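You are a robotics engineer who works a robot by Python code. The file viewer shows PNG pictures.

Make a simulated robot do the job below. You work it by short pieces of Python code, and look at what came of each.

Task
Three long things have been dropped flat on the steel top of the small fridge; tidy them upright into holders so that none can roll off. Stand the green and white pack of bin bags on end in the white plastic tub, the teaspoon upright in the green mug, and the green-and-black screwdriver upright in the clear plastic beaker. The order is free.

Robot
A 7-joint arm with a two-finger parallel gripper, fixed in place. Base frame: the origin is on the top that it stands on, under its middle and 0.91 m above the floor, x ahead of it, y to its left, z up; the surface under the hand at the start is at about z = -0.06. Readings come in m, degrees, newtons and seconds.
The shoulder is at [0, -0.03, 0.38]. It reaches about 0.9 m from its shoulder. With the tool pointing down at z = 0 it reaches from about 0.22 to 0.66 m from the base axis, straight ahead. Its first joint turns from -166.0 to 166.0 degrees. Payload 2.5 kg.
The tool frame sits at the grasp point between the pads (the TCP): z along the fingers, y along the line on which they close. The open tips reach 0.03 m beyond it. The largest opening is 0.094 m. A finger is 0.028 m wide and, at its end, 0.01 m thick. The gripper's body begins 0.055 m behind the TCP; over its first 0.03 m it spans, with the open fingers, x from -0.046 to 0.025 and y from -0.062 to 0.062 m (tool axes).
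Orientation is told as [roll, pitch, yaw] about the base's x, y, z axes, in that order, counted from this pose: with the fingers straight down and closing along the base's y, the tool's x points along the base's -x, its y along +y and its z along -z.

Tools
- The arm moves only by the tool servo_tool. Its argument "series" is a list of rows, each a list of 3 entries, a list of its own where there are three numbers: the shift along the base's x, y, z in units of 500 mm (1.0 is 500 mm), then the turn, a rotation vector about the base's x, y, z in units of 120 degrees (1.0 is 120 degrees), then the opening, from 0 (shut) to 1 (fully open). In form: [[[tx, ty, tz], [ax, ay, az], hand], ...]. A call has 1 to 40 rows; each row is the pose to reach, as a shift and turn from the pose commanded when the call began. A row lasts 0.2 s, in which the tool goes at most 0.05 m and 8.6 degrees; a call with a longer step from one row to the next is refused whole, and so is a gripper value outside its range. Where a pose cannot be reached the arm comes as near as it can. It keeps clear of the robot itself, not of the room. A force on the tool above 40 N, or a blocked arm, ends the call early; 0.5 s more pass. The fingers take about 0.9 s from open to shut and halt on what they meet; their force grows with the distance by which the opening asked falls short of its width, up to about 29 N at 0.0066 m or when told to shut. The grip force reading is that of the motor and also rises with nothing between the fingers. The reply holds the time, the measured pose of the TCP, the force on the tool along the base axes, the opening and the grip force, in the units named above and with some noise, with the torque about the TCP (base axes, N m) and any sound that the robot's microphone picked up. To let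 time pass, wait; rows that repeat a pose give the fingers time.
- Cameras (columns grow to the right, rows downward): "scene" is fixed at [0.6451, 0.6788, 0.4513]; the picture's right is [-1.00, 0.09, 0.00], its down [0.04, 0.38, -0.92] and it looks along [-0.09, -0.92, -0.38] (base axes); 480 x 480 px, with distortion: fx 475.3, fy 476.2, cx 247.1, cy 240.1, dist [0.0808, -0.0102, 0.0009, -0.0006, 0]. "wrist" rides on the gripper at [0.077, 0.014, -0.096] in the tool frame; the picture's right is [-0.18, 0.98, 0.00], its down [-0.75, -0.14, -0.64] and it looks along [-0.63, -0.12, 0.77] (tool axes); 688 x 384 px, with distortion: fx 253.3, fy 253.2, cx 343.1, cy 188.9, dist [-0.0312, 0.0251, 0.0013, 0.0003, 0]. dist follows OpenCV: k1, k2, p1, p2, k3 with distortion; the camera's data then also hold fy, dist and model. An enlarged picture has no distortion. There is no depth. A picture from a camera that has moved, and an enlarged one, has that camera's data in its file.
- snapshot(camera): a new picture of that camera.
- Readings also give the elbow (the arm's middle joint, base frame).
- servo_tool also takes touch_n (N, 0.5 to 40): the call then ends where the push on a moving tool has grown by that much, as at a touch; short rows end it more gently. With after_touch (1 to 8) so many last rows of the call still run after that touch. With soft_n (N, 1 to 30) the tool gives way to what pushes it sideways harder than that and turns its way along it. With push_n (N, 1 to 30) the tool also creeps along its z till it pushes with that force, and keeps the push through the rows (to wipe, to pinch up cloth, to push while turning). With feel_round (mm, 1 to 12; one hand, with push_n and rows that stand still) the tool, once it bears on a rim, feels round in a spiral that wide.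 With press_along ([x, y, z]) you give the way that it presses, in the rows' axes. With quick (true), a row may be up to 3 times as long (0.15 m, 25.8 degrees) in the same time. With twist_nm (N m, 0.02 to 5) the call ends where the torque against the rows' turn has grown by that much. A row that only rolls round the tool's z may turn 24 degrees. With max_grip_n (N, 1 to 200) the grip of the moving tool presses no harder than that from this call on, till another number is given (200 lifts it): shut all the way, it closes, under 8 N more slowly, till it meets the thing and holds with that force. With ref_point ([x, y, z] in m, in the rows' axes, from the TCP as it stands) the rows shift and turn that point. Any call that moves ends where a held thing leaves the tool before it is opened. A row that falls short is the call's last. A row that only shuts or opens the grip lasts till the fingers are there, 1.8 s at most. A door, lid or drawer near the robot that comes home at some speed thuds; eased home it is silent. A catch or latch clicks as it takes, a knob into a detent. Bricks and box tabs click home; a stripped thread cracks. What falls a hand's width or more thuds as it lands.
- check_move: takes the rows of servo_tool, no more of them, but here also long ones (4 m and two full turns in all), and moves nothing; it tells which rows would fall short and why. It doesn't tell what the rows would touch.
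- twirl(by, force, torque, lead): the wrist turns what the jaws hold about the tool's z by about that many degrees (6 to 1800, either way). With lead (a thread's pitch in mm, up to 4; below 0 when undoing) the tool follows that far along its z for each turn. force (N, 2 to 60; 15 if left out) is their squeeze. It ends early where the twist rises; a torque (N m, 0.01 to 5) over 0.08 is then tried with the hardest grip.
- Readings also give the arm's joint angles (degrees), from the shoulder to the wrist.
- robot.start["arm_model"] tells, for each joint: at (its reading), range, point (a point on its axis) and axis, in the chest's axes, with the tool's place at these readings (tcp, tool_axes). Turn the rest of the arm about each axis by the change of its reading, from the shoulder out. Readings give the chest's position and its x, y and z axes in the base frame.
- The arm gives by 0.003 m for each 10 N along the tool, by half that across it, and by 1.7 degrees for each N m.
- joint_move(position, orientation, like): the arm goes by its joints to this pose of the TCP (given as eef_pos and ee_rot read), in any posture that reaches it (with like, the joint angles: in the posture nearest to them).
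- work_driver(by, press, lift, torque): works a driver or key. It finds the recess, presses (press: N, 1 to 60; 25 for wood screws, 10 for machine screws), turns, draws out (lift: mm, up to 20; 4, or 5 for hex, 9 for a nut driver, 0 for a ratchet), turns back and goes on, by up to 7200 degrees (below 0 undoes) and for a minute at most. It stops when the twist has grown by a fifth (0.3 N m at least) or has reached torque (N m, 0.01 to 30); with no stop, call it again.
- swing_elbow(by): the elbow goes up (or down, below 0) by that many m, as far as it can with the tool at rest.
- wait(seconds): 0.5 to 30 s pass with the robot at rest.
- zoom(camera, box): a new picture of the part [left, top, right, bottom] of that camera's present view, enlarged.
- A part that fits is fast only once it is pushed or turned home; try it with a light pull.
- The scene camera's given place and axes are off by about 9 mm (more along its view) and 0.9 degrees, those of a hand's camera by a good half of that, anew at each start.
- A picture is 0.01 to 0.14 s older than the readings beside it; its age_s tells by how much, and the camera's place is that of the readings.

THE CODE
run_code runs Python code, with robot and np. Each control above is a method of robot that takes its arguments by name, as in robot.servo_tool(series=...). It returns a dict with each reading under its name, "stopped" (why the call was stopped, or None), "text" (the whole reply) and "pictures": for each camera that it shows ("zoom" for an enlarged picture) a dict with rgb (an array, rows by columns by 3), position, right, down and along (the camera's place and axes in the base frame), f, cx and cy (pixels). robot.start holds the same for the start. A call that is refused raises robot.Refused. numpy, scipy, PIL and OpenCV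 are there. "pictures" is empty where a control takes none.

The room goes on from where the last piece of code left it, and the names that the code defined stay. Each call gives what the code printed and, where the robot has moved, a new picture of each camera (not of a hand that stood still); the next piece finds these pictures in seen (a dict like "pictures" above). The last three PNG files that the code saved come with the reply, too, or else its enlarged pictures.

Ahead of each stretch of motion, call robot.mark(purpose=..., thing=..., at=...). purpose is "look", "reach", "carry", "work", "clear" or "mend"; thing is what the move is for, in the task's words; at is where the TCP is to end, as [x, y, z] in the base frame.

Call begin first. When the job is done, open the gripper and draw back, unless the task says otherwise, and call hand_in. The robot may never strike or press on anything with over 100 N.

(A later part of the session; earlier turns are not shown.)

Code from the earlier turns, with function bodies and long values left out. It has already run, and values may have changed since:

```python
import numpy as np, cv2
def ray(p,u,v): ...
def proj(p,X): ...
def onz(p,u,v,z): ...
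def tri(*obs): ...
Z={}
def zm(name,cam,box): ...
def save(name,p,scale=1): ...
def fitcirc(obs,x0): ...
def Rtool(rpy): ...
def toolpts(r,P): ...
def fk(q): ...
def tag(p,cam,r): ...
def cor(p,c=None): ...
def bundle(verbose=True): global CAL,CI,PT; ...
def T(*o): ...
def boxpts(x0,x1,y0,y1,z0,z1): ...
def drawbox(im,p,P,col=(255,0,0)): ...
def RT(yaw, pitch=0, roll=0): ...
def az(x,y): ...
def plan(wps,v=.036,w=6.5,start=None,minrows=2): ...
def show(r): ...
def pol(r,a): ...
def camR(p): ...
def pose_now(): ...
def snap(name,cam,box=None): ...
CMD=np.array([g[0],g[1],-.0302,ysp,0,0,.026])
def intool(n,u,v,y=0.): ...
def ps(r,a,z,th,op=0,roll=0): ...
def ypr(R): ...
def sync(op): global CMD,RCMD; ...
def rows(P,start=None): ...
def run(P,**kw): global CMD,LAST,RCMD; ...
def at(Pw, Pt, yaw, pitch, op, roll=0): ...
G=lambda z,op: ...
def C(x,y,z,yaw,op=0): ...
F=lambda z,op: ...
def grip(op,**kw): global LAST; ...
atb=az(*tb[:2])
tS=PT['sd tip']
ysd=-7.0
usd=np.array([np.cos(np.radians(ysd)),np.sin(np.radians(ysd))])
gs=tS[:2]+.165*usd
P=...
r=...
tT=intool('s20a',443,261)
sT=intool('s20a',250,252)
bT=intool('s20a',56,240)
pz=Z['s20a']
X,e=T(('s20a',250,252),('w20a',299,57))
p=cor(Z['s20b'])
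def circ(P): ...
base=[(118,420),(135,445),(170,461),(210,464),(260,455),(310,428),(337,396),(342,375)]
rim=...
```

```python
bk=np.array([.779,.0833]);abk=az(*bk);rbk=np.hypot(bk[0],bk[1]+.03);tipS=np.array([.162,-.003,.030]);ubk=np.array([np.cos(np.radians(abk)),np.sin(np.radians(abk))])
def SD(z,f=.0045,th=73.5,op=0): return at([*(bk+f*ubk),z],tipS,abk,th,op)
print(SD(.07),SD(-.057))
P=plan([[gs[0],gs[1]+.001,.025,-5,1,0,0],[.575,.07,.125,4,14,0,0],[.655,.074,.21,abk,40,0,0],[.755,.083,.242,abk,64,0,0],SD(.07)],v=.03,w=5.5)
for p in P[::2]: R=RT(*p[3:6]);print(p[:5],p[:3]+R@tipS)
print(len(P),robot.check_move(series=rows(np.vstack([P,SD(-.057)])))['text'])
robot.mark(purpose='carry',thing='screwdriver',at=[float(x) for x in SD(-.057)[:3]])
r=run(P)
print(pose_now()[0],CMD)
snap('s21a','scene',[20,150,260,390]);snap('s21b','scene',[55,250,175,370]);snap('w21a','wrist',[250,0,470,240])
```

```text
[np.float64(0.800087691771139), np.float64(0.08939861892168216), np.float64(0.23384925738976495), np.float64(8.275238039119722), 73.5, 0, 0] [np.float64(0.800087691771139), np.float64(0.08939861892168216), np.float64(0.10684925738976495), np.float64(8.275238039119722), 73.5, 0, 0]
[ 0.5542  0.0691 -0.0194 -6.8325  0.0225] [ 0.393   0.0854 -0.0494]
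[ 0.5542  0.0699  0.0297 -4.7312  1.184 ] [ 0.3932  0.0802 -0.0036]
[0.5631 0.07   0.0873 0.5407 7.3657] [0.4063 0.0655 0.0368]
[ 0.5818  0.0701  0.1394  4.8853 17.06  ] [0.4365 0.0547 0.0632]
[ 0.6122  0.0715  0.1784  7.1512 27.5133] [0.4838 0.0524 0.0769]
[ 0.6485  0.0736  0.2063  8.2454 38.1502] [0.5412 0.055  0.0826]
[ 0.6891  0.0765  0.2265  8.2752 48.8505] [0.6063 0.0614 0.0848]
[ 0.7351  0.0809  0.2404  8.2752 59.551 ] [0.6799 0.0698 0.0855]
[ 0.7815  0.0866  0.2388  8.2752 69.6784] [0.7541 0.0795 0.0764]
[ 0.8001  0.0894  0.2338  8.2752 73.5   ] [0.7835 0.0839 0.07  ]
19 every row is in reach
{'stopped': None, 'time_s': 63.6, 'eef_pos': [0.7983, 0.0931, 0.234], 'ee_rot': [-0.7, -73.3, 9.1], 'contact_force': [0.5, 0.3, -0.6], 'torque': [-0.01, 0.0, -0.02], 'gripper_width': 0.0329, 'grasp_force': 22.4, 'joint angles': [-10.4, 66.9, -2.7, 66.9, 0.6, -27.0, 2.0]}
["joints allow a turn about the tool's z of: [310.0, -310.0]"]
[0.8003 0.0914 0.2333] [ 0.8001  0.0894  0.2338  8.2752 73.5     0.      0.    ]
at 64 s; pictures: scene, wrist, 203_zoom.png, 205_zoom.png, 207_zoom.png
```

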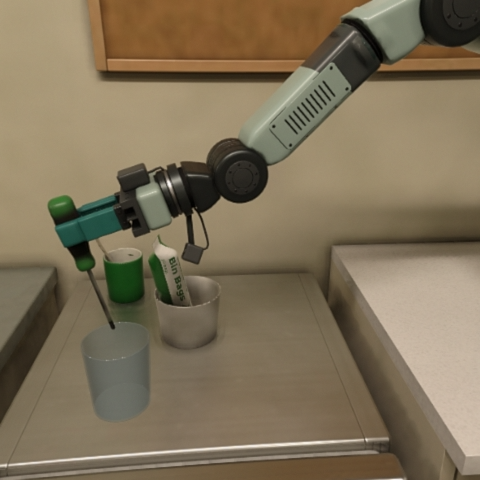

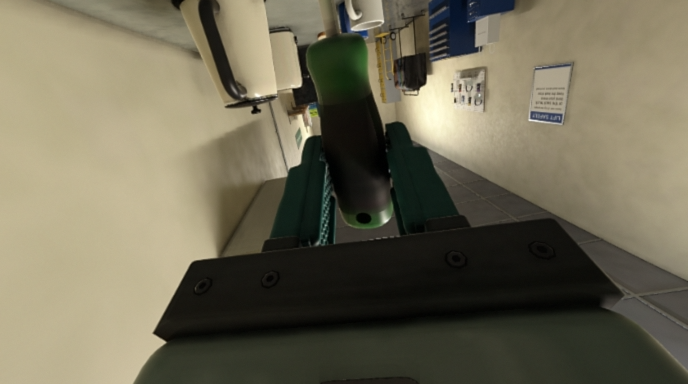

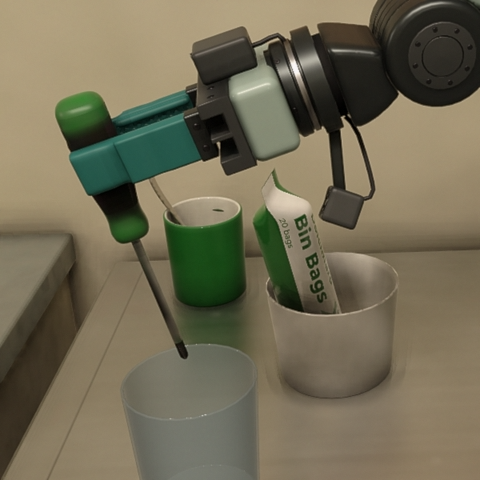

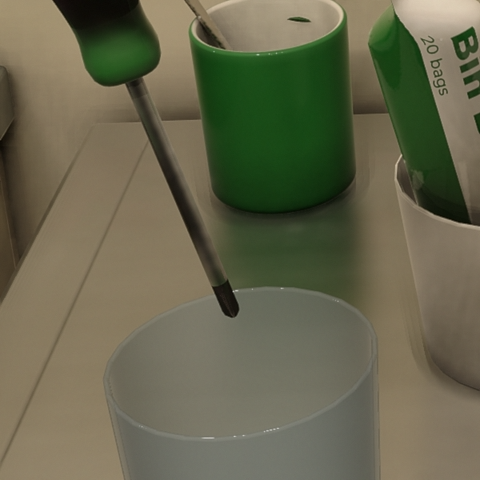

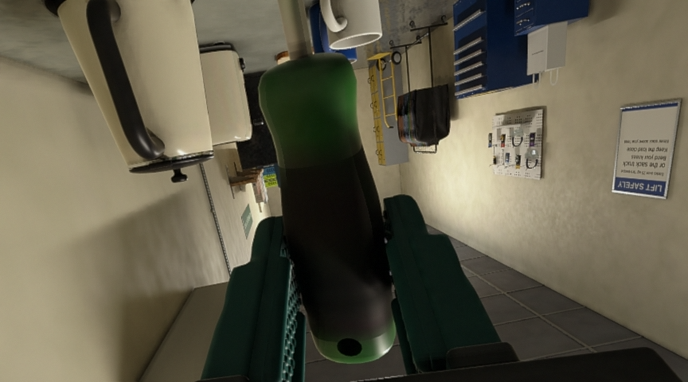

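```python
def tri_tool(*obs):
    A=np.zeros((3,3));b=np.zeros(3);L=[]
    for n,u,v in obs:
        p=cor(Z[n]);o,d=ray(p,u,v);o=p['Rt'].T@(o-p['pt']);d=p['Rt'].T@d;M=np.eye(3)-np.outer(d,d);A+=M;b+=M@o;L.append((o,M))
    X=np.linalg.solve(A,b);return X,[np.linalg.norm(M@(X-o)) for o,M in L]
tt,e=tri_tool(('s20a',443,261),('s21b',233,317));print(tt,e)
st,e2=tri_tool(('s20a',250,252),('s21b',134,80),('w21a',299,57));print(st,e2)
pz=Z['s21b'];Xt=pz['pt']+pz['Rt']@tt;Xs=pz['pt']+pz['Rt']@st
nb=np.array([-ubk[1],ubk[0]]);print(Xt,(Xt[:2]-bk)@ubk,(Xt[:2]-bk)@nb,(Xs[:2]-bk)@ubk,(Xs[:2]-bk)@nb,np.degrees(np.arccos((Xs-Xt)[2]/np.linalg.norm(Xs-Xt))))
p=cor(pz);print(np.linalg.norm(onz(p,84,68,Xs[2]+.01)-onz(p,161,48,Xs[2]+.01)))
ok=np.linalg.norm(tt-tipS)<.006
if ok:
    r=run(plan([SD(-.043)],v=.022))
    print(pose_now()[0],CMD)
    snap('s22b','scene',[45,290,185,430])
```

```text
[0.1623 0.0005 0.0269] [np.float64(7.62058927949976e-05), np.float64(7.620589279502304e-05)]
[0.062  0.0003 0.0218] [np.float64(0.0019939142191503084), np.float64(0.002806240342824555), np.float64(0.00228432857492208)]
[0.7794 0.0885 0.0702] 0.0011647064408734267 0.005122152008252064 0.02525202833427643 0.005137725403227234 13.883384552417738
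0.02537426104543572
{'stopped': None, 'time_s': 65.5, 'eef_pos': [0.7969, 0.0913, 0.1212], 'ee_rot': [-0.7, -73.2, 9.1], 'contact_force': [0.3, -0.7, -0.2], 'torque': [-0.02, -0.01, 0.0], 'gripper_width': 0.0329, 'grasp_force': 22.6, 'joint angles': [-10.1, 81.6, -2.6, 56.6, 1.2, -31.4, 1.7]}
["joints allow a turn about the tool's z of: [280.0, -280.0]"]
[0.7997 0.0908 0.1191] [ 0.8001  0.0894  0.1208  8.2752 73.5     0.      0.    ]
at 66 s; pictures: scene, wrist, 212_zoom.png
```

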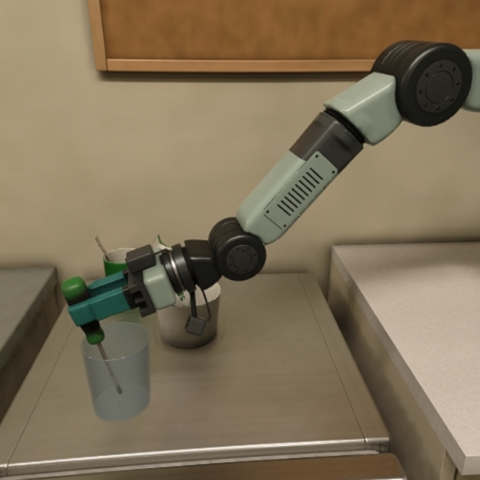

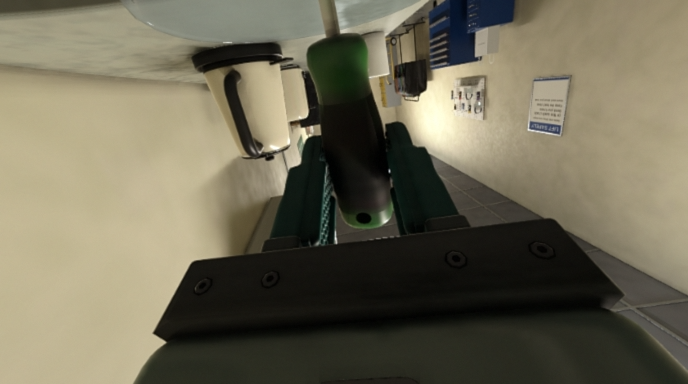

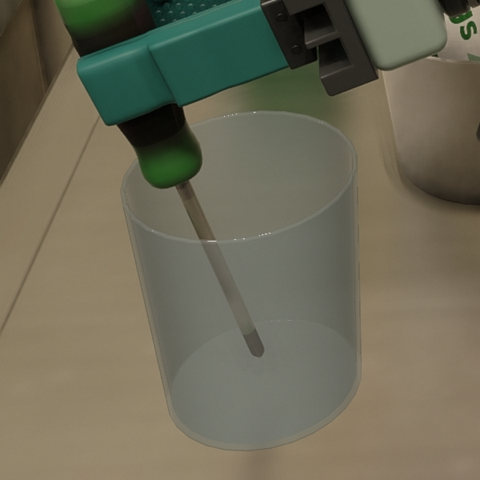

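```python
pz=Z['s22b'];Xt=pz['pt']+pz['Rt']@tt
o,d=ray(cor(pz),259,357);Xo=o+d*(Xt[1]-o[1])/d[1];print(Xt,Xo,(Xo[:2]-bk)@ubk,(Xo[:2]-bk)@nb)
dxy=bk+.005*ubk-Xo[:2];print(dxy);dxy=np.clip(dxy,-.007,.007)
c0=CMD.copy();P=[]
for k,dz in zip((.4,.8,1,1,1,1,1,1,1,1,1,1),(.003,.006,.0085,.0105,.012,.013,.014,.015,.016,.017,.018,.019)):
    q=c0.copy();q[:2]+=k*dxy;q[2]-=dz;P.append(q)
r=run(P,touch_n=1.8)
snap('s23b','scene',[45,290,185,430]);pz=Z['s23b'];print(pz['pt']+pz['Rt']@tt)
```

```text
[ 0.7789  0.088  -0.044 ] [ 0.7794  0.088  -0.0425] 0.001076120696925629 0.0045610353165173425
[ 0.0045 -0.0039]
{'stopped': "stopped in row 7: the force on the tool changed by as much as was asked; the commanded pose now lies on the row's line, as far along as the tool got", 'time_s': 67.4, 'eef_pos': [0.8035, 0.0896, 0.1075], 'ee_rot': [-0.9, -73.2, 9.1], 'contact_force': [0.1, 0.0, 0.2], 'torque': [-0.04, 0.0, 0.0], 'gripper_width': 0.0328, 'grasp_force': 22.6, 'joint angles': [-9.6, 84.3, -2.5, 52.8, 0.6, -30.3, 1.9]}
["joints allow a turn about the tool's z of: [280.0, -280.0]", "stopped in row 7: the force on the tool changed by as much as was asked; the commanded pose now lies on the row's line, as far along as the tool got"]
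sync [ 0.8054  0.088   0.107   8.276  73.172   0.      0.    ]
[ 0.7844  0.0851 -0.0561]
at 67 s; pictures: scene, wrist, 217_zoom.png
```

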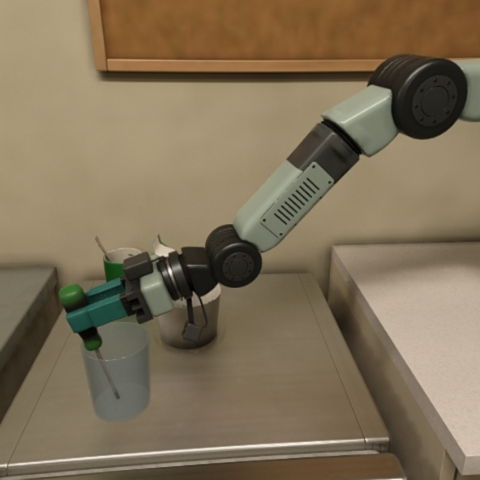

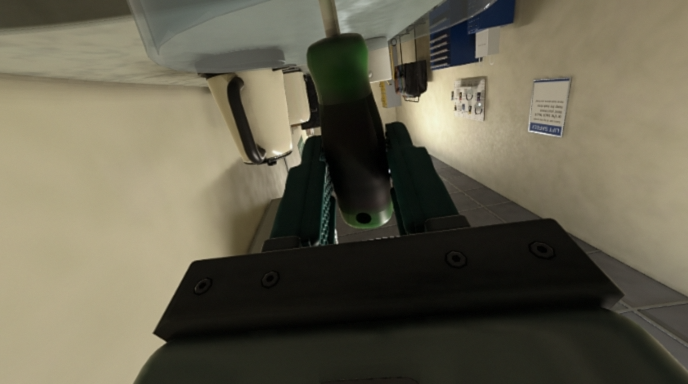

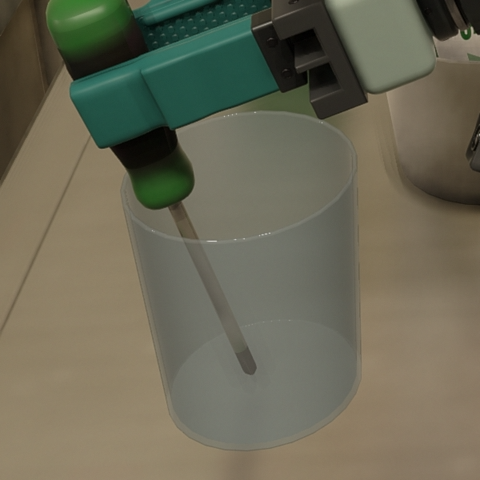

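```python
robot.mark(purpose='clear',thing='screwdriver',at=[*map(float,pol(.66,abk)),0.22])
r=grip(.058)
snap('s24b','scene',[40,270,200,430]);
```

```text
{'stopped': None, 'time_s': 68.0, 'eef_pos': [0.8035, 0.0896, 0.1074], 'ee_rot': [-0.9, -73.2, 9.1], 'contact_force': [0.2, 0.1, 0.2], 'torque': [0.0, -0.01, 0.03], 'gripper_width': 0.0579, 'grasp_force': 0.1, 'joint angles': [-9.6, 84.3, -2.5, 52.8, 0.6, -30.3, 1.9]}
['mean force: [0.11, 0.12, 0.0]', "joints allow a turn about the tool's z of: [280.0, -280.0]"]
at 68 s; pictures: scene, wrist, 221_zoom.png
```

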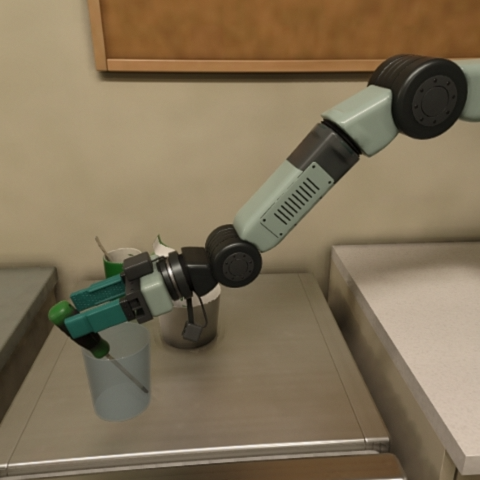

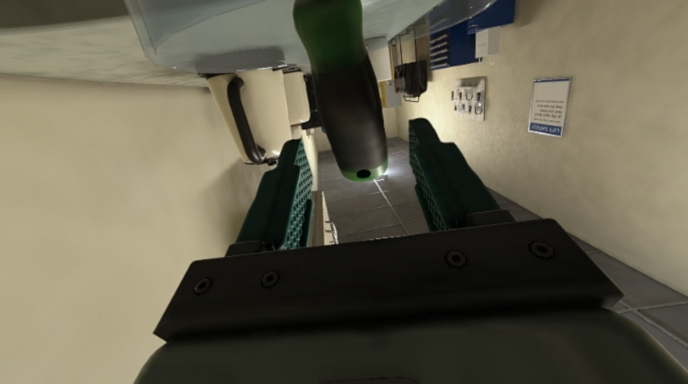

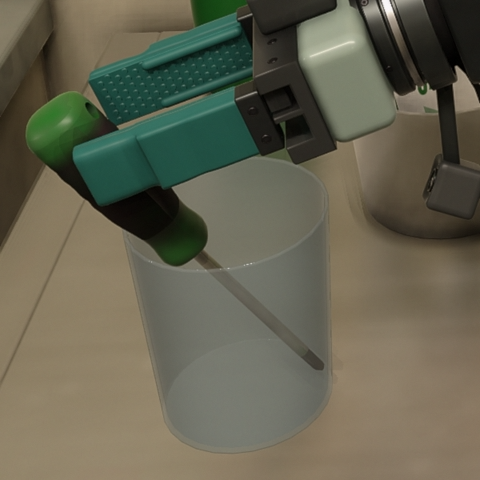

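```python
snap('w24','wrist',[250,0,470,240]);snap('s24c','scene',[40,285,180,425])
def inplane(n,u,v,lat=0.):
    o,d=ray(cor(Z[n]),u,v);N=np.array([*nb,0]);X=o+d*((np.array([*bk,0])+lat*N-o)@N)/(d@N);return np.array([(X[:2]-bk)@ubk,X[2]])
A=inplane('s24b',323,369);B=inplane('s24b',50,117);S=inplane('s24b',199,256)
print(A,S,B,np.linalg.norm(B-A),np.degrees(np.arctan2(*(B-A))),np.degrees(np.arctan2(*(S-A))))
p=cor(Z['s24b']);print(circ(np.array([onz(p,u,v,-.06) for u,v in[(163,420),(185,443),(230,453),(280,443),(320,417),(332,390)]])))
```

```text
[-0.0382 -0.0518] [0.0147 0.0257] [0.0708 0.1098] 0.19488446137382653 34.00456793056389 34.33037180344791
(array([0.7783, 0.0828]), np.float64(0.042154191674210716), np.float64(0.0006877792490901577))
at 68 s; pictures: 224_zoom.png, 226_zoom.png
```

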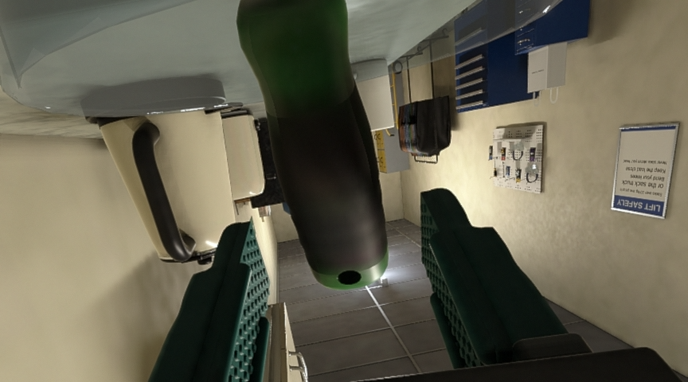

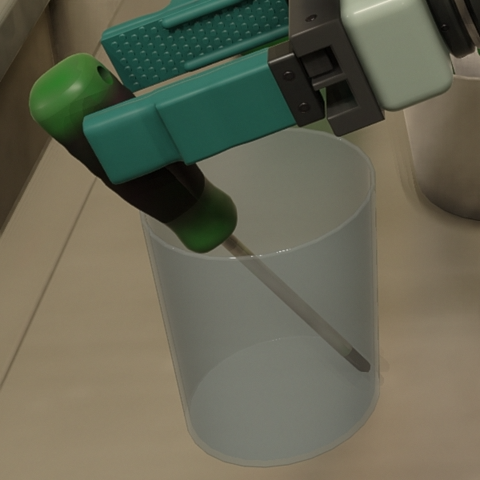

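```python
def rel(X): return np.array([(X[:2]-bk)@ubk,(X[:2]-bk)@nb,X[2]])
H,e=T(('s24c',105,73),('w24',349,277));print('hole',rel(H),e)
# hole in the screwdriver's frame, from the held views
hT,e=tri_tool(('s20a',82,214),('w20a',349,346));print('hole in tool when held',hT,e,np.linalg.norm(hT-tt))
# tip: on its scene ray, at the known distance from the hole
o,d=ray(cor(Z['s24c']),369,370)
for L in np.arange(.76,.80,.004):
    X=o+L*d;print(round(L,3),rel(X),round(np.linalg.norm(X-H),4),round(np.linalg.norm(X[:2]-bk),4))
pw=cor(Z['w24'])
for v,(ul,ur) in{20:(237,346),140:(277,373),250:(306,387)}.items():
    o,d=ray(pw,(ul+ur)/2,v);print(v,rel(o),np.array([d[:2]@ubk,d[:2]@nb,d[2]]))
print(rel(Z['w24']['pt']))
```

```text
hole [0.0523 0.0023 0.1123] [0.0006165225067676183, 0.0006165225067675621]
hole in tool when held [-0.0276 -0.0015  0.0033] [np.float64(0.00019779786011147091), np.float64(0.00019779786011150976)] 0.1913436561243111
0.76 [-0.0386  0.0207 -0.0346] 0.1738 0.0438
0.764 [-0.0385  0.0176 -0.0371] 0.1756 0.0424
0.768 [-0.0385  0.0145 -0.0397] 0.1775 0.0411
0.772 [-0.0384  0.0114 -0.0422] 0.1794 0.0401
0.776 [-0.0384  0.0083 -0.0447] 0.1814 0.0393
0.78 [-0.0384  0.0052 -0.0472] 0.1835 0.0387
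0.784 [-0.0383  0.0021 -0.0497] 0.1857 0.0384
0.788 [-0.0383 -0.001  -0.0523] 0.1879 0.0383
0.792 [-0.0382 -0.0041 -0.0548] 0.1902 0.0384
0.796 [-0.0382 -0.0072 -0.0573] 0.1925 0.0389
0.8 [-0.0381 -0.0103 -0.0598] 0.1949 0.0395
20 [-0.0887  0.007   0.0633] [ 0.9699 -0.0656 -0.2347]
140 [-0.0887  0.007   0.0633] [ 0.9993 -0.0373  0.0018]
250 [-0.0887  0.007   0.0633] [ 0.9652 -0.026   0.2604]
[0.0267 0.0008 0.107 ]
at 68 s; pictures: none, as the robot has not moved
```

```python
def W(r,l,z): return np.array([*(bk+r*ubk+l*nb),z])
CMD[6]=.058
goal=at(W(.0522,.0012,.082),[0,0,.02],abk,62,.052)
P=plan([goal],v=.012,w=4)
print(goal,robot.check_move(series=rows(P))['text'])
robot.mark(purpose='mend',thing='screwdriver',at=[float(x) for x in goal[:3]])
r=run(P)
snap('s25','scene',[35,280,185,430]);snap('w25','wrist',[250,0,470,240]);print(rel(Z['w25']['pt']))
```

```text
[np.float64(0.8130086954139008), np.float64(0.08945894820965737), np.float64(0.09138943125571783), np.float64(8.275238039119722), 62, 0, 0.052] every row is in reach
{'stopped': None, 'time_s': 69.9, 'eef_pos': [0.8104, 0.0896, 0.0941], 'ee_rot': [0.4, -62.1, 7.8], 'contact_force': [-0.4, 0.9, 0.0], 'torque': [-0.03, -0.01, -0.02], 'gripper_width': 0.0523, 'grasp_force': 0.2, 'joint angles': [-8.8, 85.5, -1.2, 45.0, -1.3, -12.7, 2.7]}
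["joints allow a turn about the tool's z of: [310.0, -310.0]"]
[0.0336 0.0009 0.0921]
at 70 s; pictures: scene, wrist, 230_zoom.png, 232_zoom.png
```

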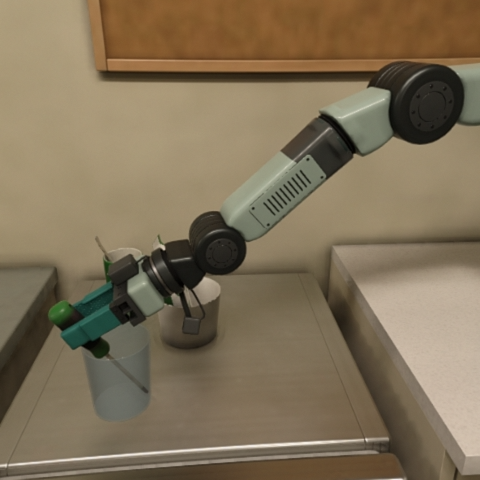

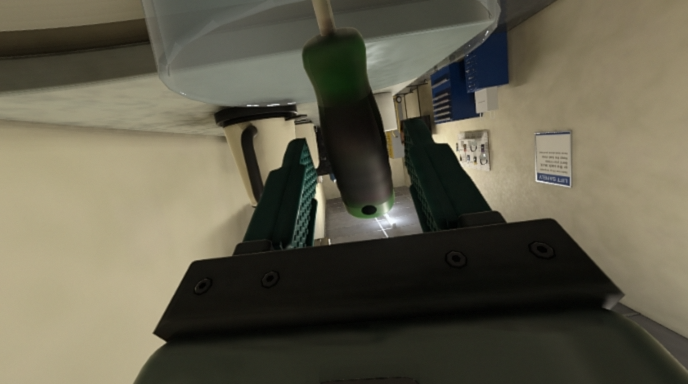

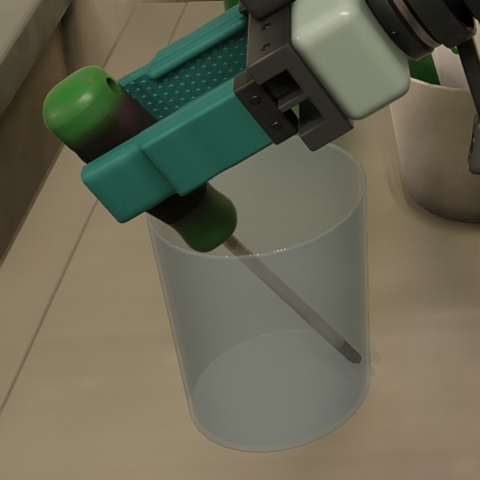

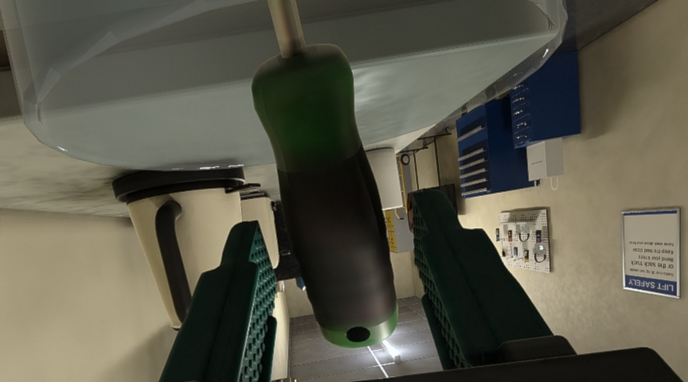

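```python
r=grip(0.,max_grip_n=16)
if r['grasp_force']<10: r=grip(0.)
snap('s26','scene',[35,280,185,430]);snap('w26','wrist',[250,0,470,240]);snap('W26','wrist');print(rel(Z['w26']['pt']))
```

```text
{'stopped': None, 'time_s': 71.4, 'eef_pos': [0.8104, 0.0895, 0.094], 'ee_rot': [0.5, -62.1, 7.9], 'contact_force': [-0.3, -0.3, 0.5], 'torque': [-0.03, -0.01, 0.01], 'gripper_width': 0.0313, 'grasp_force': 14.2, 'joint angles': [-8.8, 85.5, -1.2, 45.0, -1.2, -12.7, 2.7]}
['mean force: [-0.04, -0.07, 0.06]', "joints allow a turn about the tool's z of: [310.0, -310.0]"]
[0.0336 0.0008 0.092 ]
at 71 s; pictures: scene, wrist, 236_zoom.png, 238_zoom.png
```

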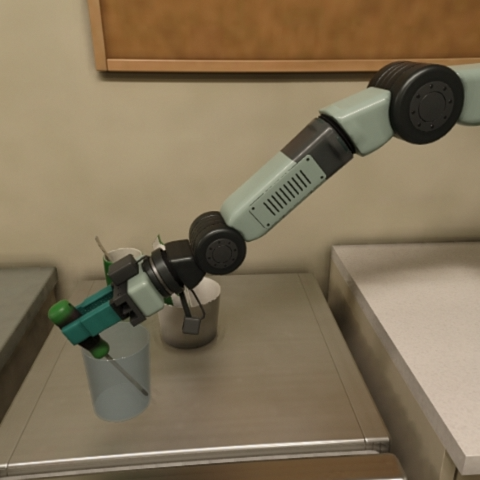

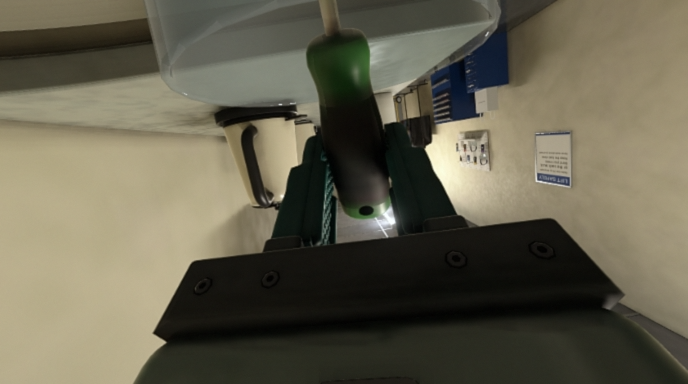

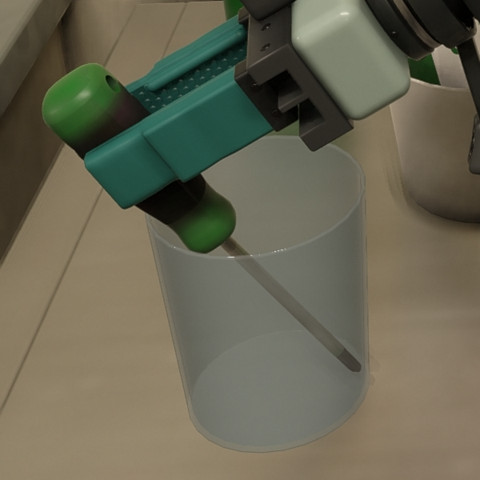

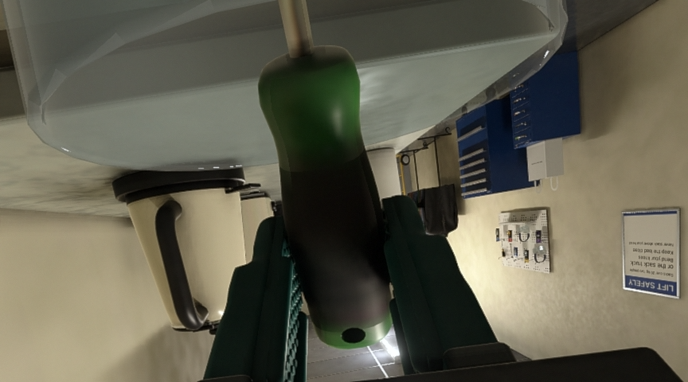

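```python
pz=Z['s26'];tw=onz(cor(pz),360,371,-.0563);print('tip',rel(tw))
t2=pz['Rt'].T@(tw-pz['pt']);s2,e=tri_tool(('s26',226,241),('w26',299,55));h2,e2=tri_tool(('s26',113,84),('w26',353,335))
print(t2,s2,e,h2,e2,np.linalg.norm(s2-t2),np.linalg.norm(h2-t2))
g2=np.array([0,0,.0205]);ax2=(t2-g2)/np.linalg.norm(t2-g2);sl=np.degrees(np.arctan2(ax2[2],ax2[0]));print(ax2,'slope',sl,'lean now',90-62-sl)
def SP(f,z,lam,op=0,l=0.,roll=0): return at(W(f,l,z),t2,abk,90-sl-lam,op,roll)
P=plan([SP(-.035,-.052,30),SP(-.012,-.051,19.5),SP(.0155,-.052,8)],v=.012,w=3.5)
for p in P:
    R=RT(*p[3:6]);tp_=rel(p[:3]+R@t2);gp=rel(p[:3]+R@g2);print(tp_,'axis at rim',round(tp_[0]+(gp[0]-tp_[0])*(.0495-tp_[2])/(gp[2]-tp_[2]),4),p[4])
print(robot.check_move(series=rows(P))['text'])
```

```text
tip [-0.0378  0.0008 -0.0563]
[ 0.1645 -0.0009  0.0066] [0.0637 0.0003 0.0136] [np.float64(0.0019950806157190016), np.float64(0.0019950806157190207)] [-0.0268  0.0002  0.0074] [np.float64(0.00013857124976534863), np.float64(0.00013857124976537091)] 0.10104245412198022 0.191235401979251
[ 0.9964 -0.0054 -0.0845] slope -4.8473193401646375 lean now 32.84731934016464
[-0.0367  0.0002 -0.0555] axis at rim 0.0295 62.63385573598263
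[-0.0351  0.     -0.052 ] axis at rim 0.0237 64.76221480967563
[-0.0287 -0.     -0.0509] axis at rim 0.0219 68.10482557094178
[-0.0212 -0.     -0.0505] axis at rim 0.0221 71.4474362692099
[-0.0133 -0.     -0.0509] axis at rim 0.0234 74.79004662627031
[-0.0055 -0.     -0.0515] axis at rim 0.0248 78.13265683836676
[ 0.0024  0.     -0.0518] axis at rim 0.0265 81.47526711302896
[ 0.0097  0.     -0.0519] axis at rim 0.0282 84.45974057254878
[ 0.014 -0.    -0.052] axis at rim 0.0294 86.25042464826066
[ 0.0155 -0.     -0.052 ] axis at rim 0.0298 86.84731934016463
every row is in reach
at 71 s; pictures: scene, wrist
```

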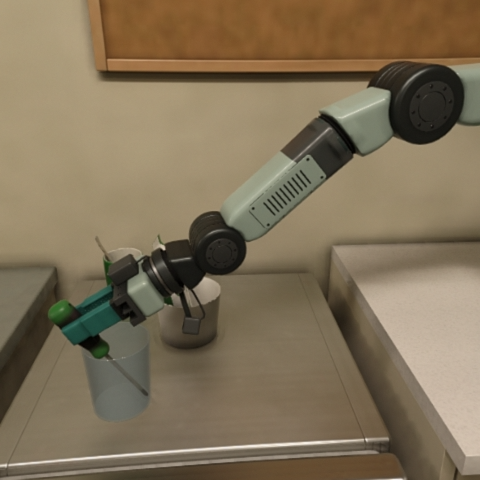

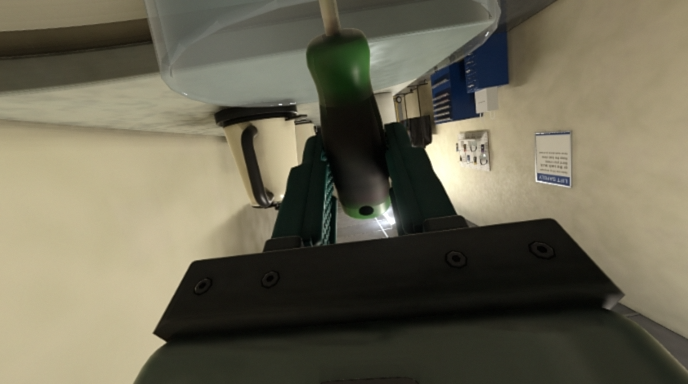

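```python
robot.mark(purpose='mend',thing='screwdriver',at=[float(x) for x in SP(.018,-.0563,8)[:3]])
r=run(P)
snap('s27','scene',[45,290,185,430]);snap('w27','wrist',[170,0,520,240]);snap('s27z','scene',[70,305,150,385]);snap('W27','wrist')
pz=Z['s27'];print(rel(pz['pt']+pz['Rt']@t2),rel(pz['pt']+pz['Rt']@g2))
```

```text
{'stopped': None, 'time_s': 73.8, 'eef_pos': [0.7924, 0.0879, 0.1132], 'ee_rot': [2.2, -87.3, 6.2], 'contact_force': [0.4, -0.2, -1.2], 'torque': [0.01, 0.04, 0.01], 'gripper_width': 0.0313, 'grasp_force': 14.3, 'joint angles': [-9.4, 88.4, -2.2, 53.1, 1.2, -48.6, 1.6]}
["joints allow a turn about the tool's z of: [240.0, -240.0]"]
[ 0.015  -0.0004 -0.0501] [ 0.037  -0.0001  0.1134]
at 74 s; pictures: scene, wrist, 246_zoom.png, 248_zoom.png, 250_zoom.png
```

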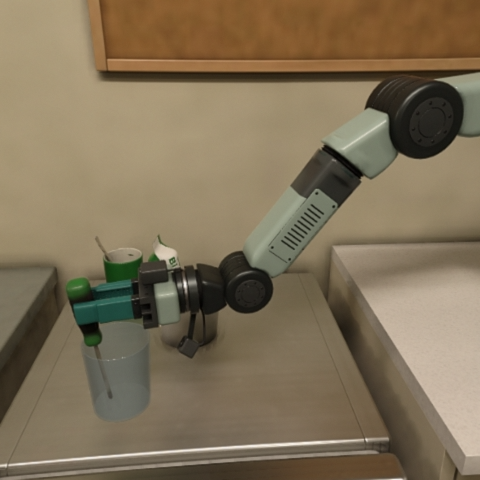

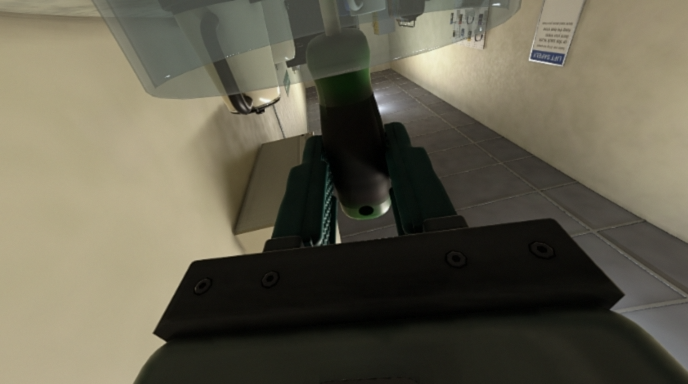

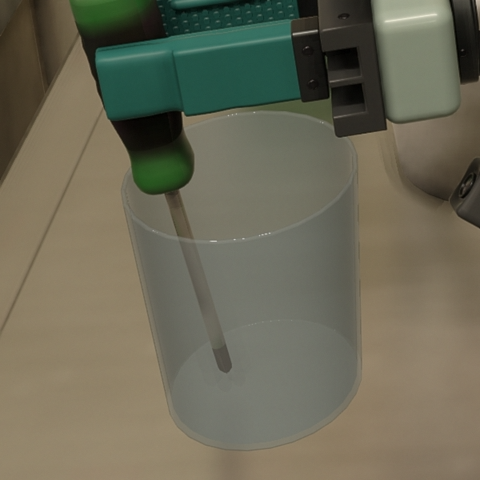

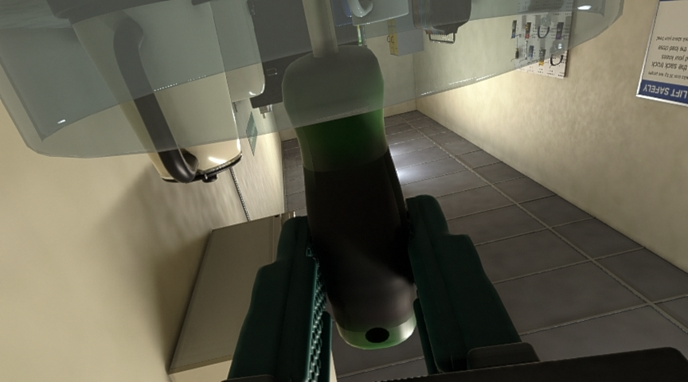

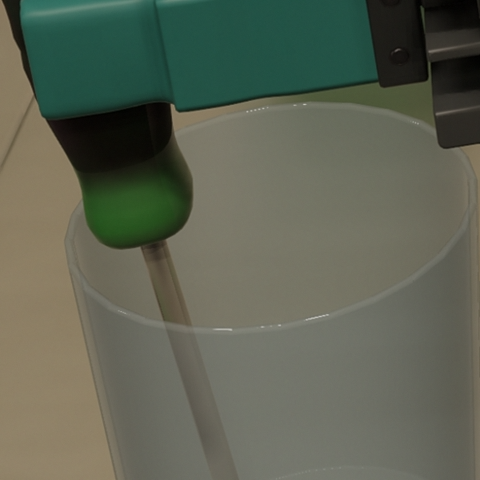

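```python
pw=cor(Z['w27'])
def relray(p,u,v):
    o,d=ray(p,u,v);return rel(o),np.array([d[:2]@ubk,d[:2]@nb,d[2]])
for nm,uv in(('L',(20,135)),('L2',(2,90)),('R',(622,10))):
    o,d=relray(pw,*uv);t=-(o[:2]@d[:2])/(d[:2]@d[:2]);X=o+t*d;print(nm,X,'dist from axis',np.linalg.norm(X[:2]),'radius there',.0418+(X[2]+.06)/.1095*.0059)
for nm,uv,rad in(('shaft top',(316,0),.026),('shaft',(326,53),.029),('collar',(333,95),.03),('waist',(342,150),.032),('fat',(361,240),.036),('butt',(376,330),.041)):
    o,d=relray(pw,*uv);X=o+d*(rad-o[0])/d[0];print(nm,X)
for nm,uv in(('collar far edge',(84,210)),('collar near edge',(193,200)),('shaft start',(152,240)),('rim outer',(65,243)),('rim inner',(73,243))): print(nm,inplane('s27z',*uv))
print('tip',inplane('s27',227,372))
p=cor(Z['s27z']);im=Z['s27z']['rgb'].copy()
for a in np.radians(np.arange(-60,61,15)):
    u,v=proj(p,W(.046*np.cos(a),.046*np.sin(a),.0495))[0];cv2.circle(im,(int(round(u)),int(round(v))),1,(255,0,0) if abs(a)>.01 else (255,255,0),-1)
save('a',im[120:340,20:260],4)
```

```text
L [-0.0307 -0.0376  0.0492] dist from axis 0.048503072104368626 radius there 0.04768383552432563
L2 [-0.0295 -0.0372  0.0441] dist from axis 0.04749927985633689 radius there 0.04740934057160946
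R [-0.0221  0.0408  0.0508] dist from axis 0.0463803093685913 radius there 0.047771025607684425
shaft top [0.026  0.0002 0.0414]
shaft [0.029  0.0001 0.0518]
collar [ 0.03   -0.0001  0.0613]
waist [ 0.032  -0.0005  0.0758]
fat [0.036  0.     0.1071]
butt [ 0.041  -0.0008  0.1518]
collar far edge [0.0425 0.0556]
collar near edge [0.0179 0.0547]
shaft start [0.0283 0.0451]
rim outer [0.0478 0.0472]
rim inner [0.046 0.047]
tip [ 0.0156 -0.0517]
at 74 s; pictures: a.png
```

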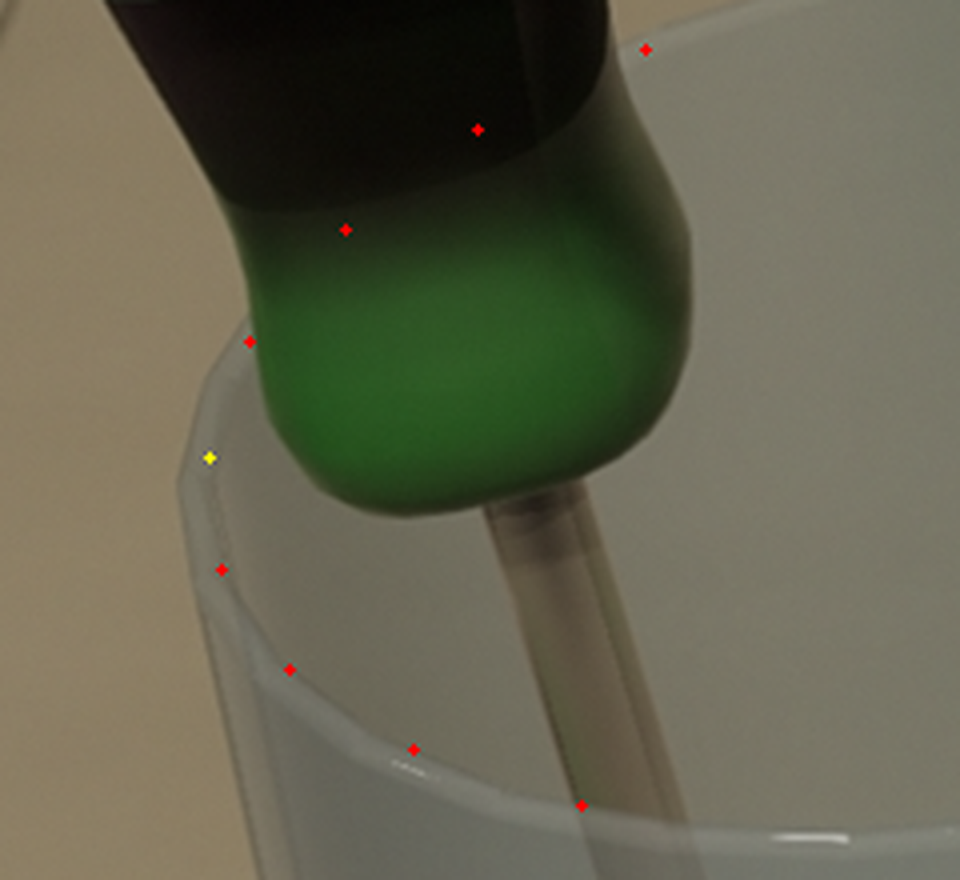

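```python
c0=CMD.copy();P=[]
for k,dz in zip((.5,1,1,1,1,1,1,1,1),(.001,.002,.003,.004,.005,.0058,.0066,.0074,.0082)):
    q=c0.copy();q[:2]+=k*.0024*ubk;q[2]-=dz;P.append(q)
r=run(P,touch_n=1.8)
snap('s28','scene',[45,290,185,430]);snap('s28z','scene',[70,305,150,385]);pz=Z['s28'];print(rel(pz['pt']+pz['Rt']@t2))
save('a',Z['s28z']['rgb'][120:340,20:260],4);save('b',Z['s28'],1)
```

```text
{'stopped': "stopped in row 8: the force on the tool changed by as much as was asked; the commanded pose now lies on the row's line, as far along as the tool got", 'time_s': 75.9, 'eef_pos': [0.7967, 0.0865, 0.1077], 'ee_rot': [2.3, -87.2, 6.0], 'contact_force': [-0.3, 1.4, 0.3], 'torque': [0.0, -0.05, -0.01], 'gripper_width': 0.0313, 'grasp_force': 13.9, 'joint angles': [-9.3, 89.7, -2.2, 50.9, 1.2, -47.8, 1.6]}
["joints allow a turn about the tool's z of: [240.0, -240.0]", "stopped in row 8: the force on the tool changed by as much as was asked; the commanded pose now lies on the row's line, as far along as the tool got"]
sync [ 0.7971  0.0869  0.1086  8.2487 87.2229  0.      0.    ]
[ 0.017   0.0008 -0.056 ]
at 76 s; pictures: scene, wrist, a.png, b.png
```

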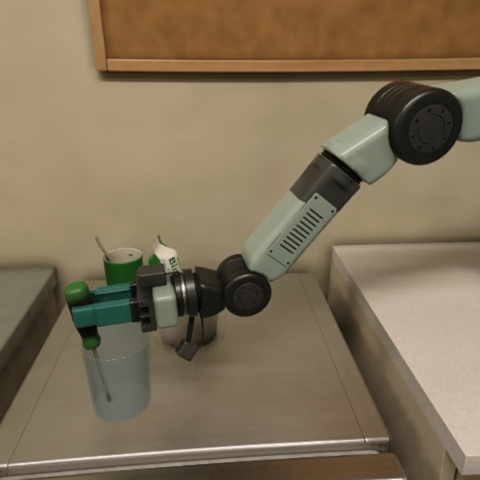

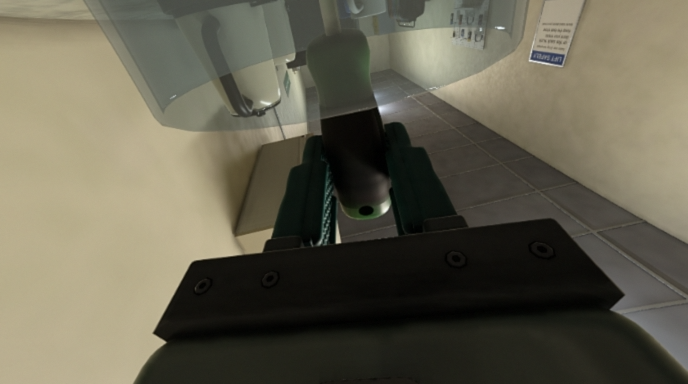

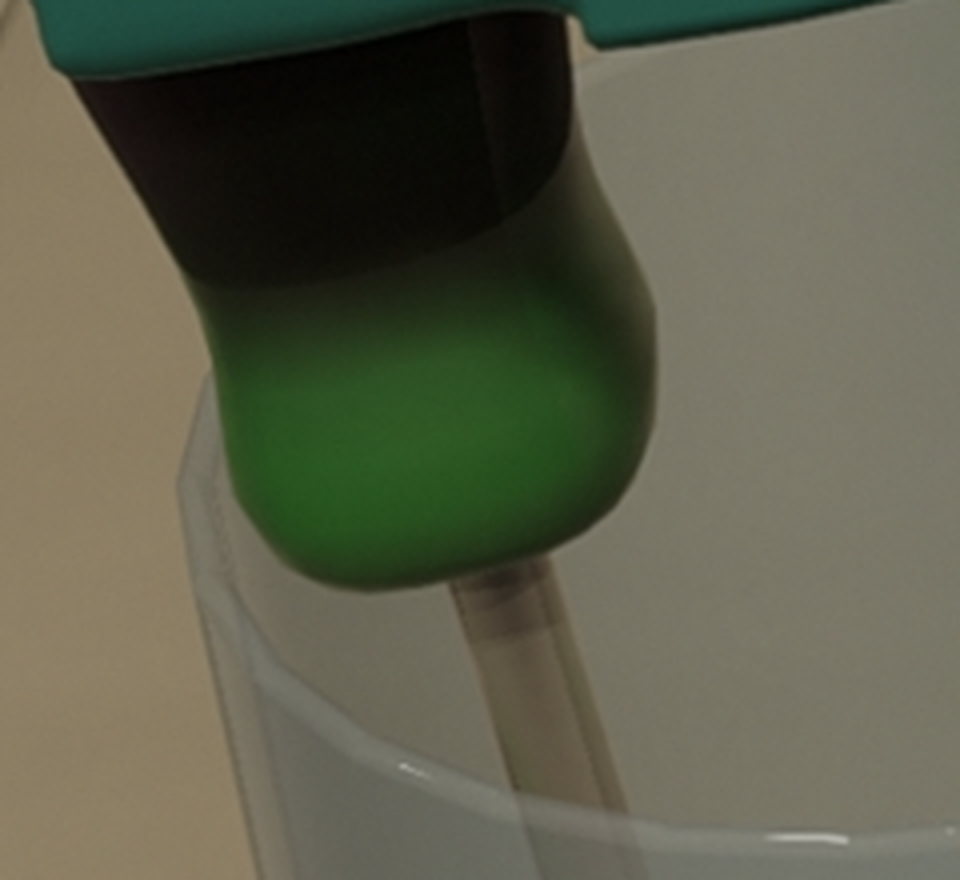

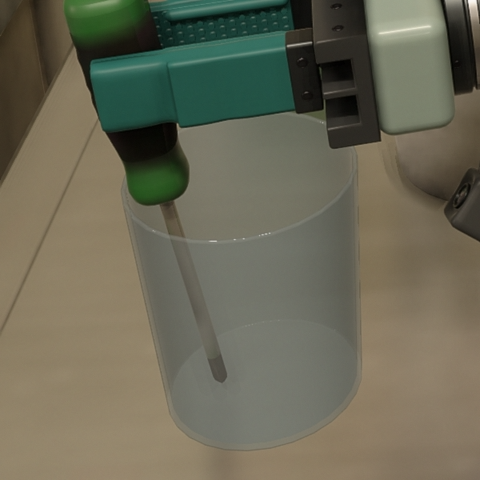

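```python
robot.mark(purpose='clear',thing='screwdriver',at=[*map(float,pol(.66,abk)),0.2])
r=grip(.0375)
snap('s29','scene',[45,290,185,430]);snap('w29','wrist',[170,0,520,240]);
```

```text
{'stopped': None, 'time_s': 76.8, 'eef_pos': [0.7966, 0.0865, 0.1074], 'ee_rot': [2.7, -87.2, 5.8], 'contact_force': [0.2, 0.4, 0.1], 'torque': [0.01, 0.03, 0.02], 'gripper_width': 0.0376, 'grasp_force': 0.1, 'joint angles': [-9.3, 89.7, -2.2, 50.9, 1.2, -47.8, 1.6]}
['mean force: [-0.33, 0.0, 0.06]', "joints allow a turn about the tool's z of: [240.0, -240.0]"]
at 77 s; pictures: scene, wrist, 263_zoom.png, 265_zoom.png
```

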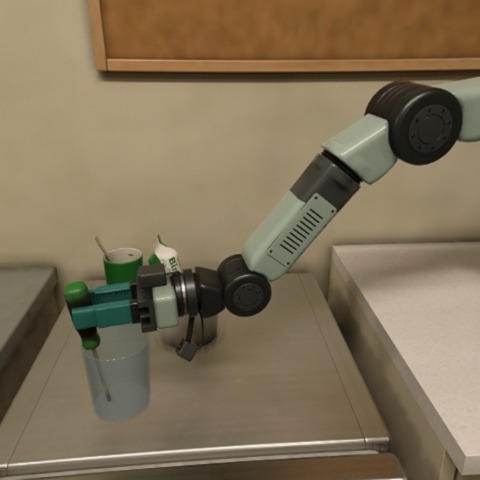

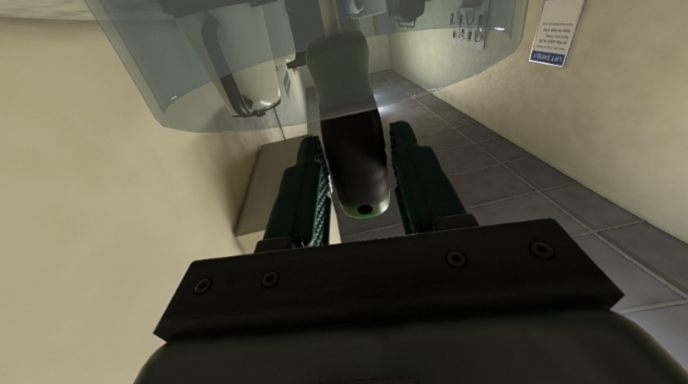

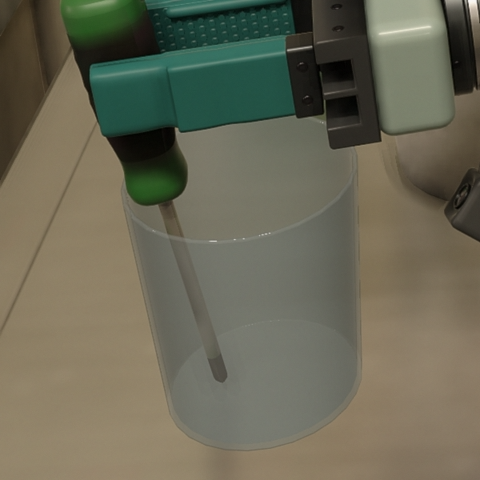

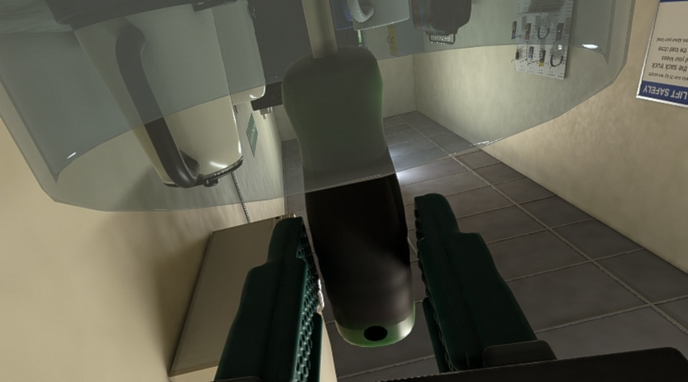

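```python
r=robot.wait(seconds=3);LAST=r
snap('s30','scene',[45,290,185,430]);snap('w30','wrist',[170,0,520,240]);
def shift(a,b,box):
    x0,y0,x1,y1=box;f=lambda n: cv2.cvtColor(Z[n]['rgb'],cv2.COLOR_RGB2GRAY).astype(np.float32)[y0:y1,x0:x1]
    win=cv2.createHanningWindow((x1-x0,y1-y0),cv2.CV_32F)
    g=lambda n: cv2.GaussianBlur(f(n),(0,0),1.2)
    M=np.eye(2,3,dtype=np.float32);cc,M=cv2.findTransformECC(g(a),g(b),M,cv2.MOTION_TRANSLATION);return M[:,2],cc
print('tip',shift('s29','s30',(195,340,245,395)),'collar',shift('s29','s30',(115,150,200,225)),'butt',shift('w29','w30',(345,310,405,355)))
```

```text
tip (array([-0.0205, -0.03  ], dtype=float32), 0.9990460036355904) collar (array([-0.0076, -0.008 ], dtype=float32), 0.9999745566619019) butt (array([-0.1341, -0.0674], dtype=float32), 0.9996532481007157)
at 80 s; pictures: scene, wrist, 269_zoom.png, 271_zoom.png
```

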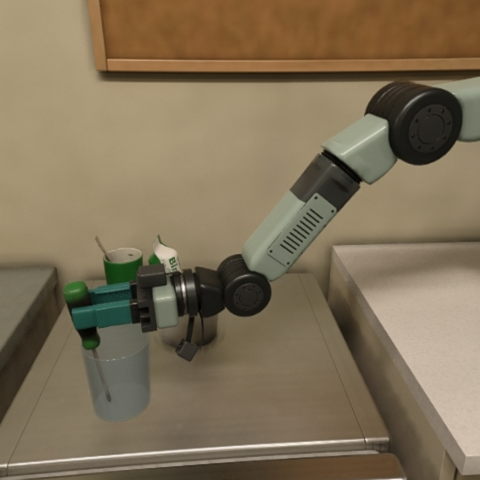

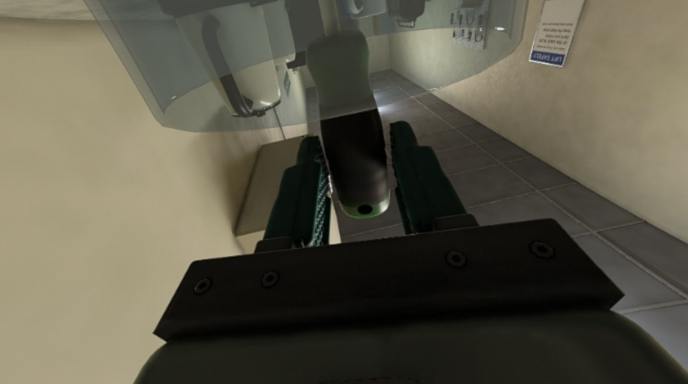

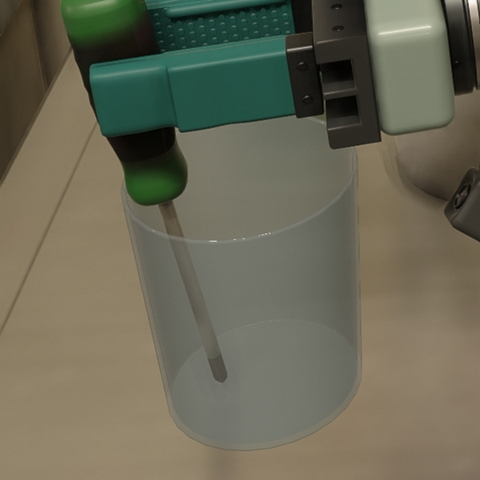

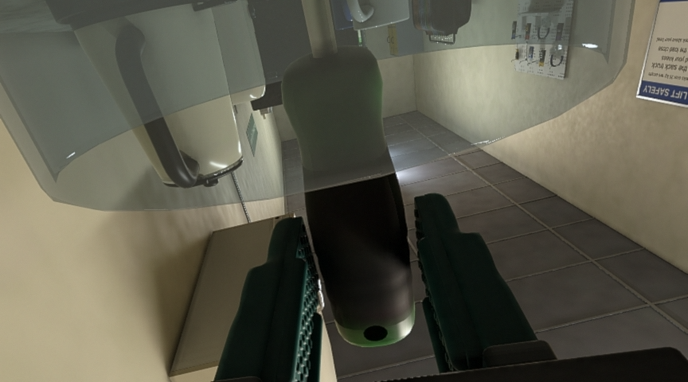

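```python
r=grip(.062)
P=plan([ps(.755,abk,.118,86,.08),ps(.68,abk,.165,76,.094),ps(.61,abk,.23,62,.094)],v=.028,w=5.5)
print(robot.check_move(series=rows(P))['text'])
robot.mark(purpose='clear',thing='screwdriver',at=[float(x) for x in P[-1][:3]])
r=run(P)
snap('s31','scene',[40,215,260,435]);snap('s31b','scene',[45,270,205,430]);snap('W31','wrist')
p=cor(Z['s31']);im=Z['s31']['rgb'].copy();a=np.linspace(0,2*np.pi,36)
for k in('tub','mug','beaker'):
    c=CI[k]
    for u,v in proj(p,np.c_[c[0]+c[3]*np.cos(a),c[1]+c[3]*np.sin(a),np.full(36,c[2])]): cv2.circle(im,(int(round(u)),int(round(v))),0,(255,0,0),-1)
save('a',im,2)
```

```text
{'stopped': None, 'time_s': 80.4, 'eef_pos': [0.7966, 0.0865, 0.1075], 'ee_rot': [2.7, -87.2, 5.7], 'contact_force': [0.0, -0.2, 0.2], 'torque': [-0.01, 0.02, 0.04], 'gripper_width': 0.0616, 'grasp_force': 0.0, 'joint angles': [-9.3, 89.7, -2.2, 50.9, 1.2, -47.8, 1.6]}
['mean force: [0.17, -0.45, 0.17]', "joints allow a turn about the tool's z of: [240.0, -240.0]"]
every row is in reach
{'stopped': None, 'time_s': 83.1, 'eef_pos': [0.6021, 0.0578, 0.2298], 'ee_rot': [-0.4, -61.8, 8.7], 'contact_force': [0.0, 0.3, -0.2], 'torque': [0.01, 0.02, -0.01], 'gripper_width': 0.0913, 'grasp_force': 0.1, 'joint angles': [-10.2, 44.0, -2.4, 115.6, -0.8, -41.4, 1.9]}
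["joints allow a turn about the tool's z of: [300.0, -290.0]"]
at 83 s; pictures: scene, wrist, a.png
```

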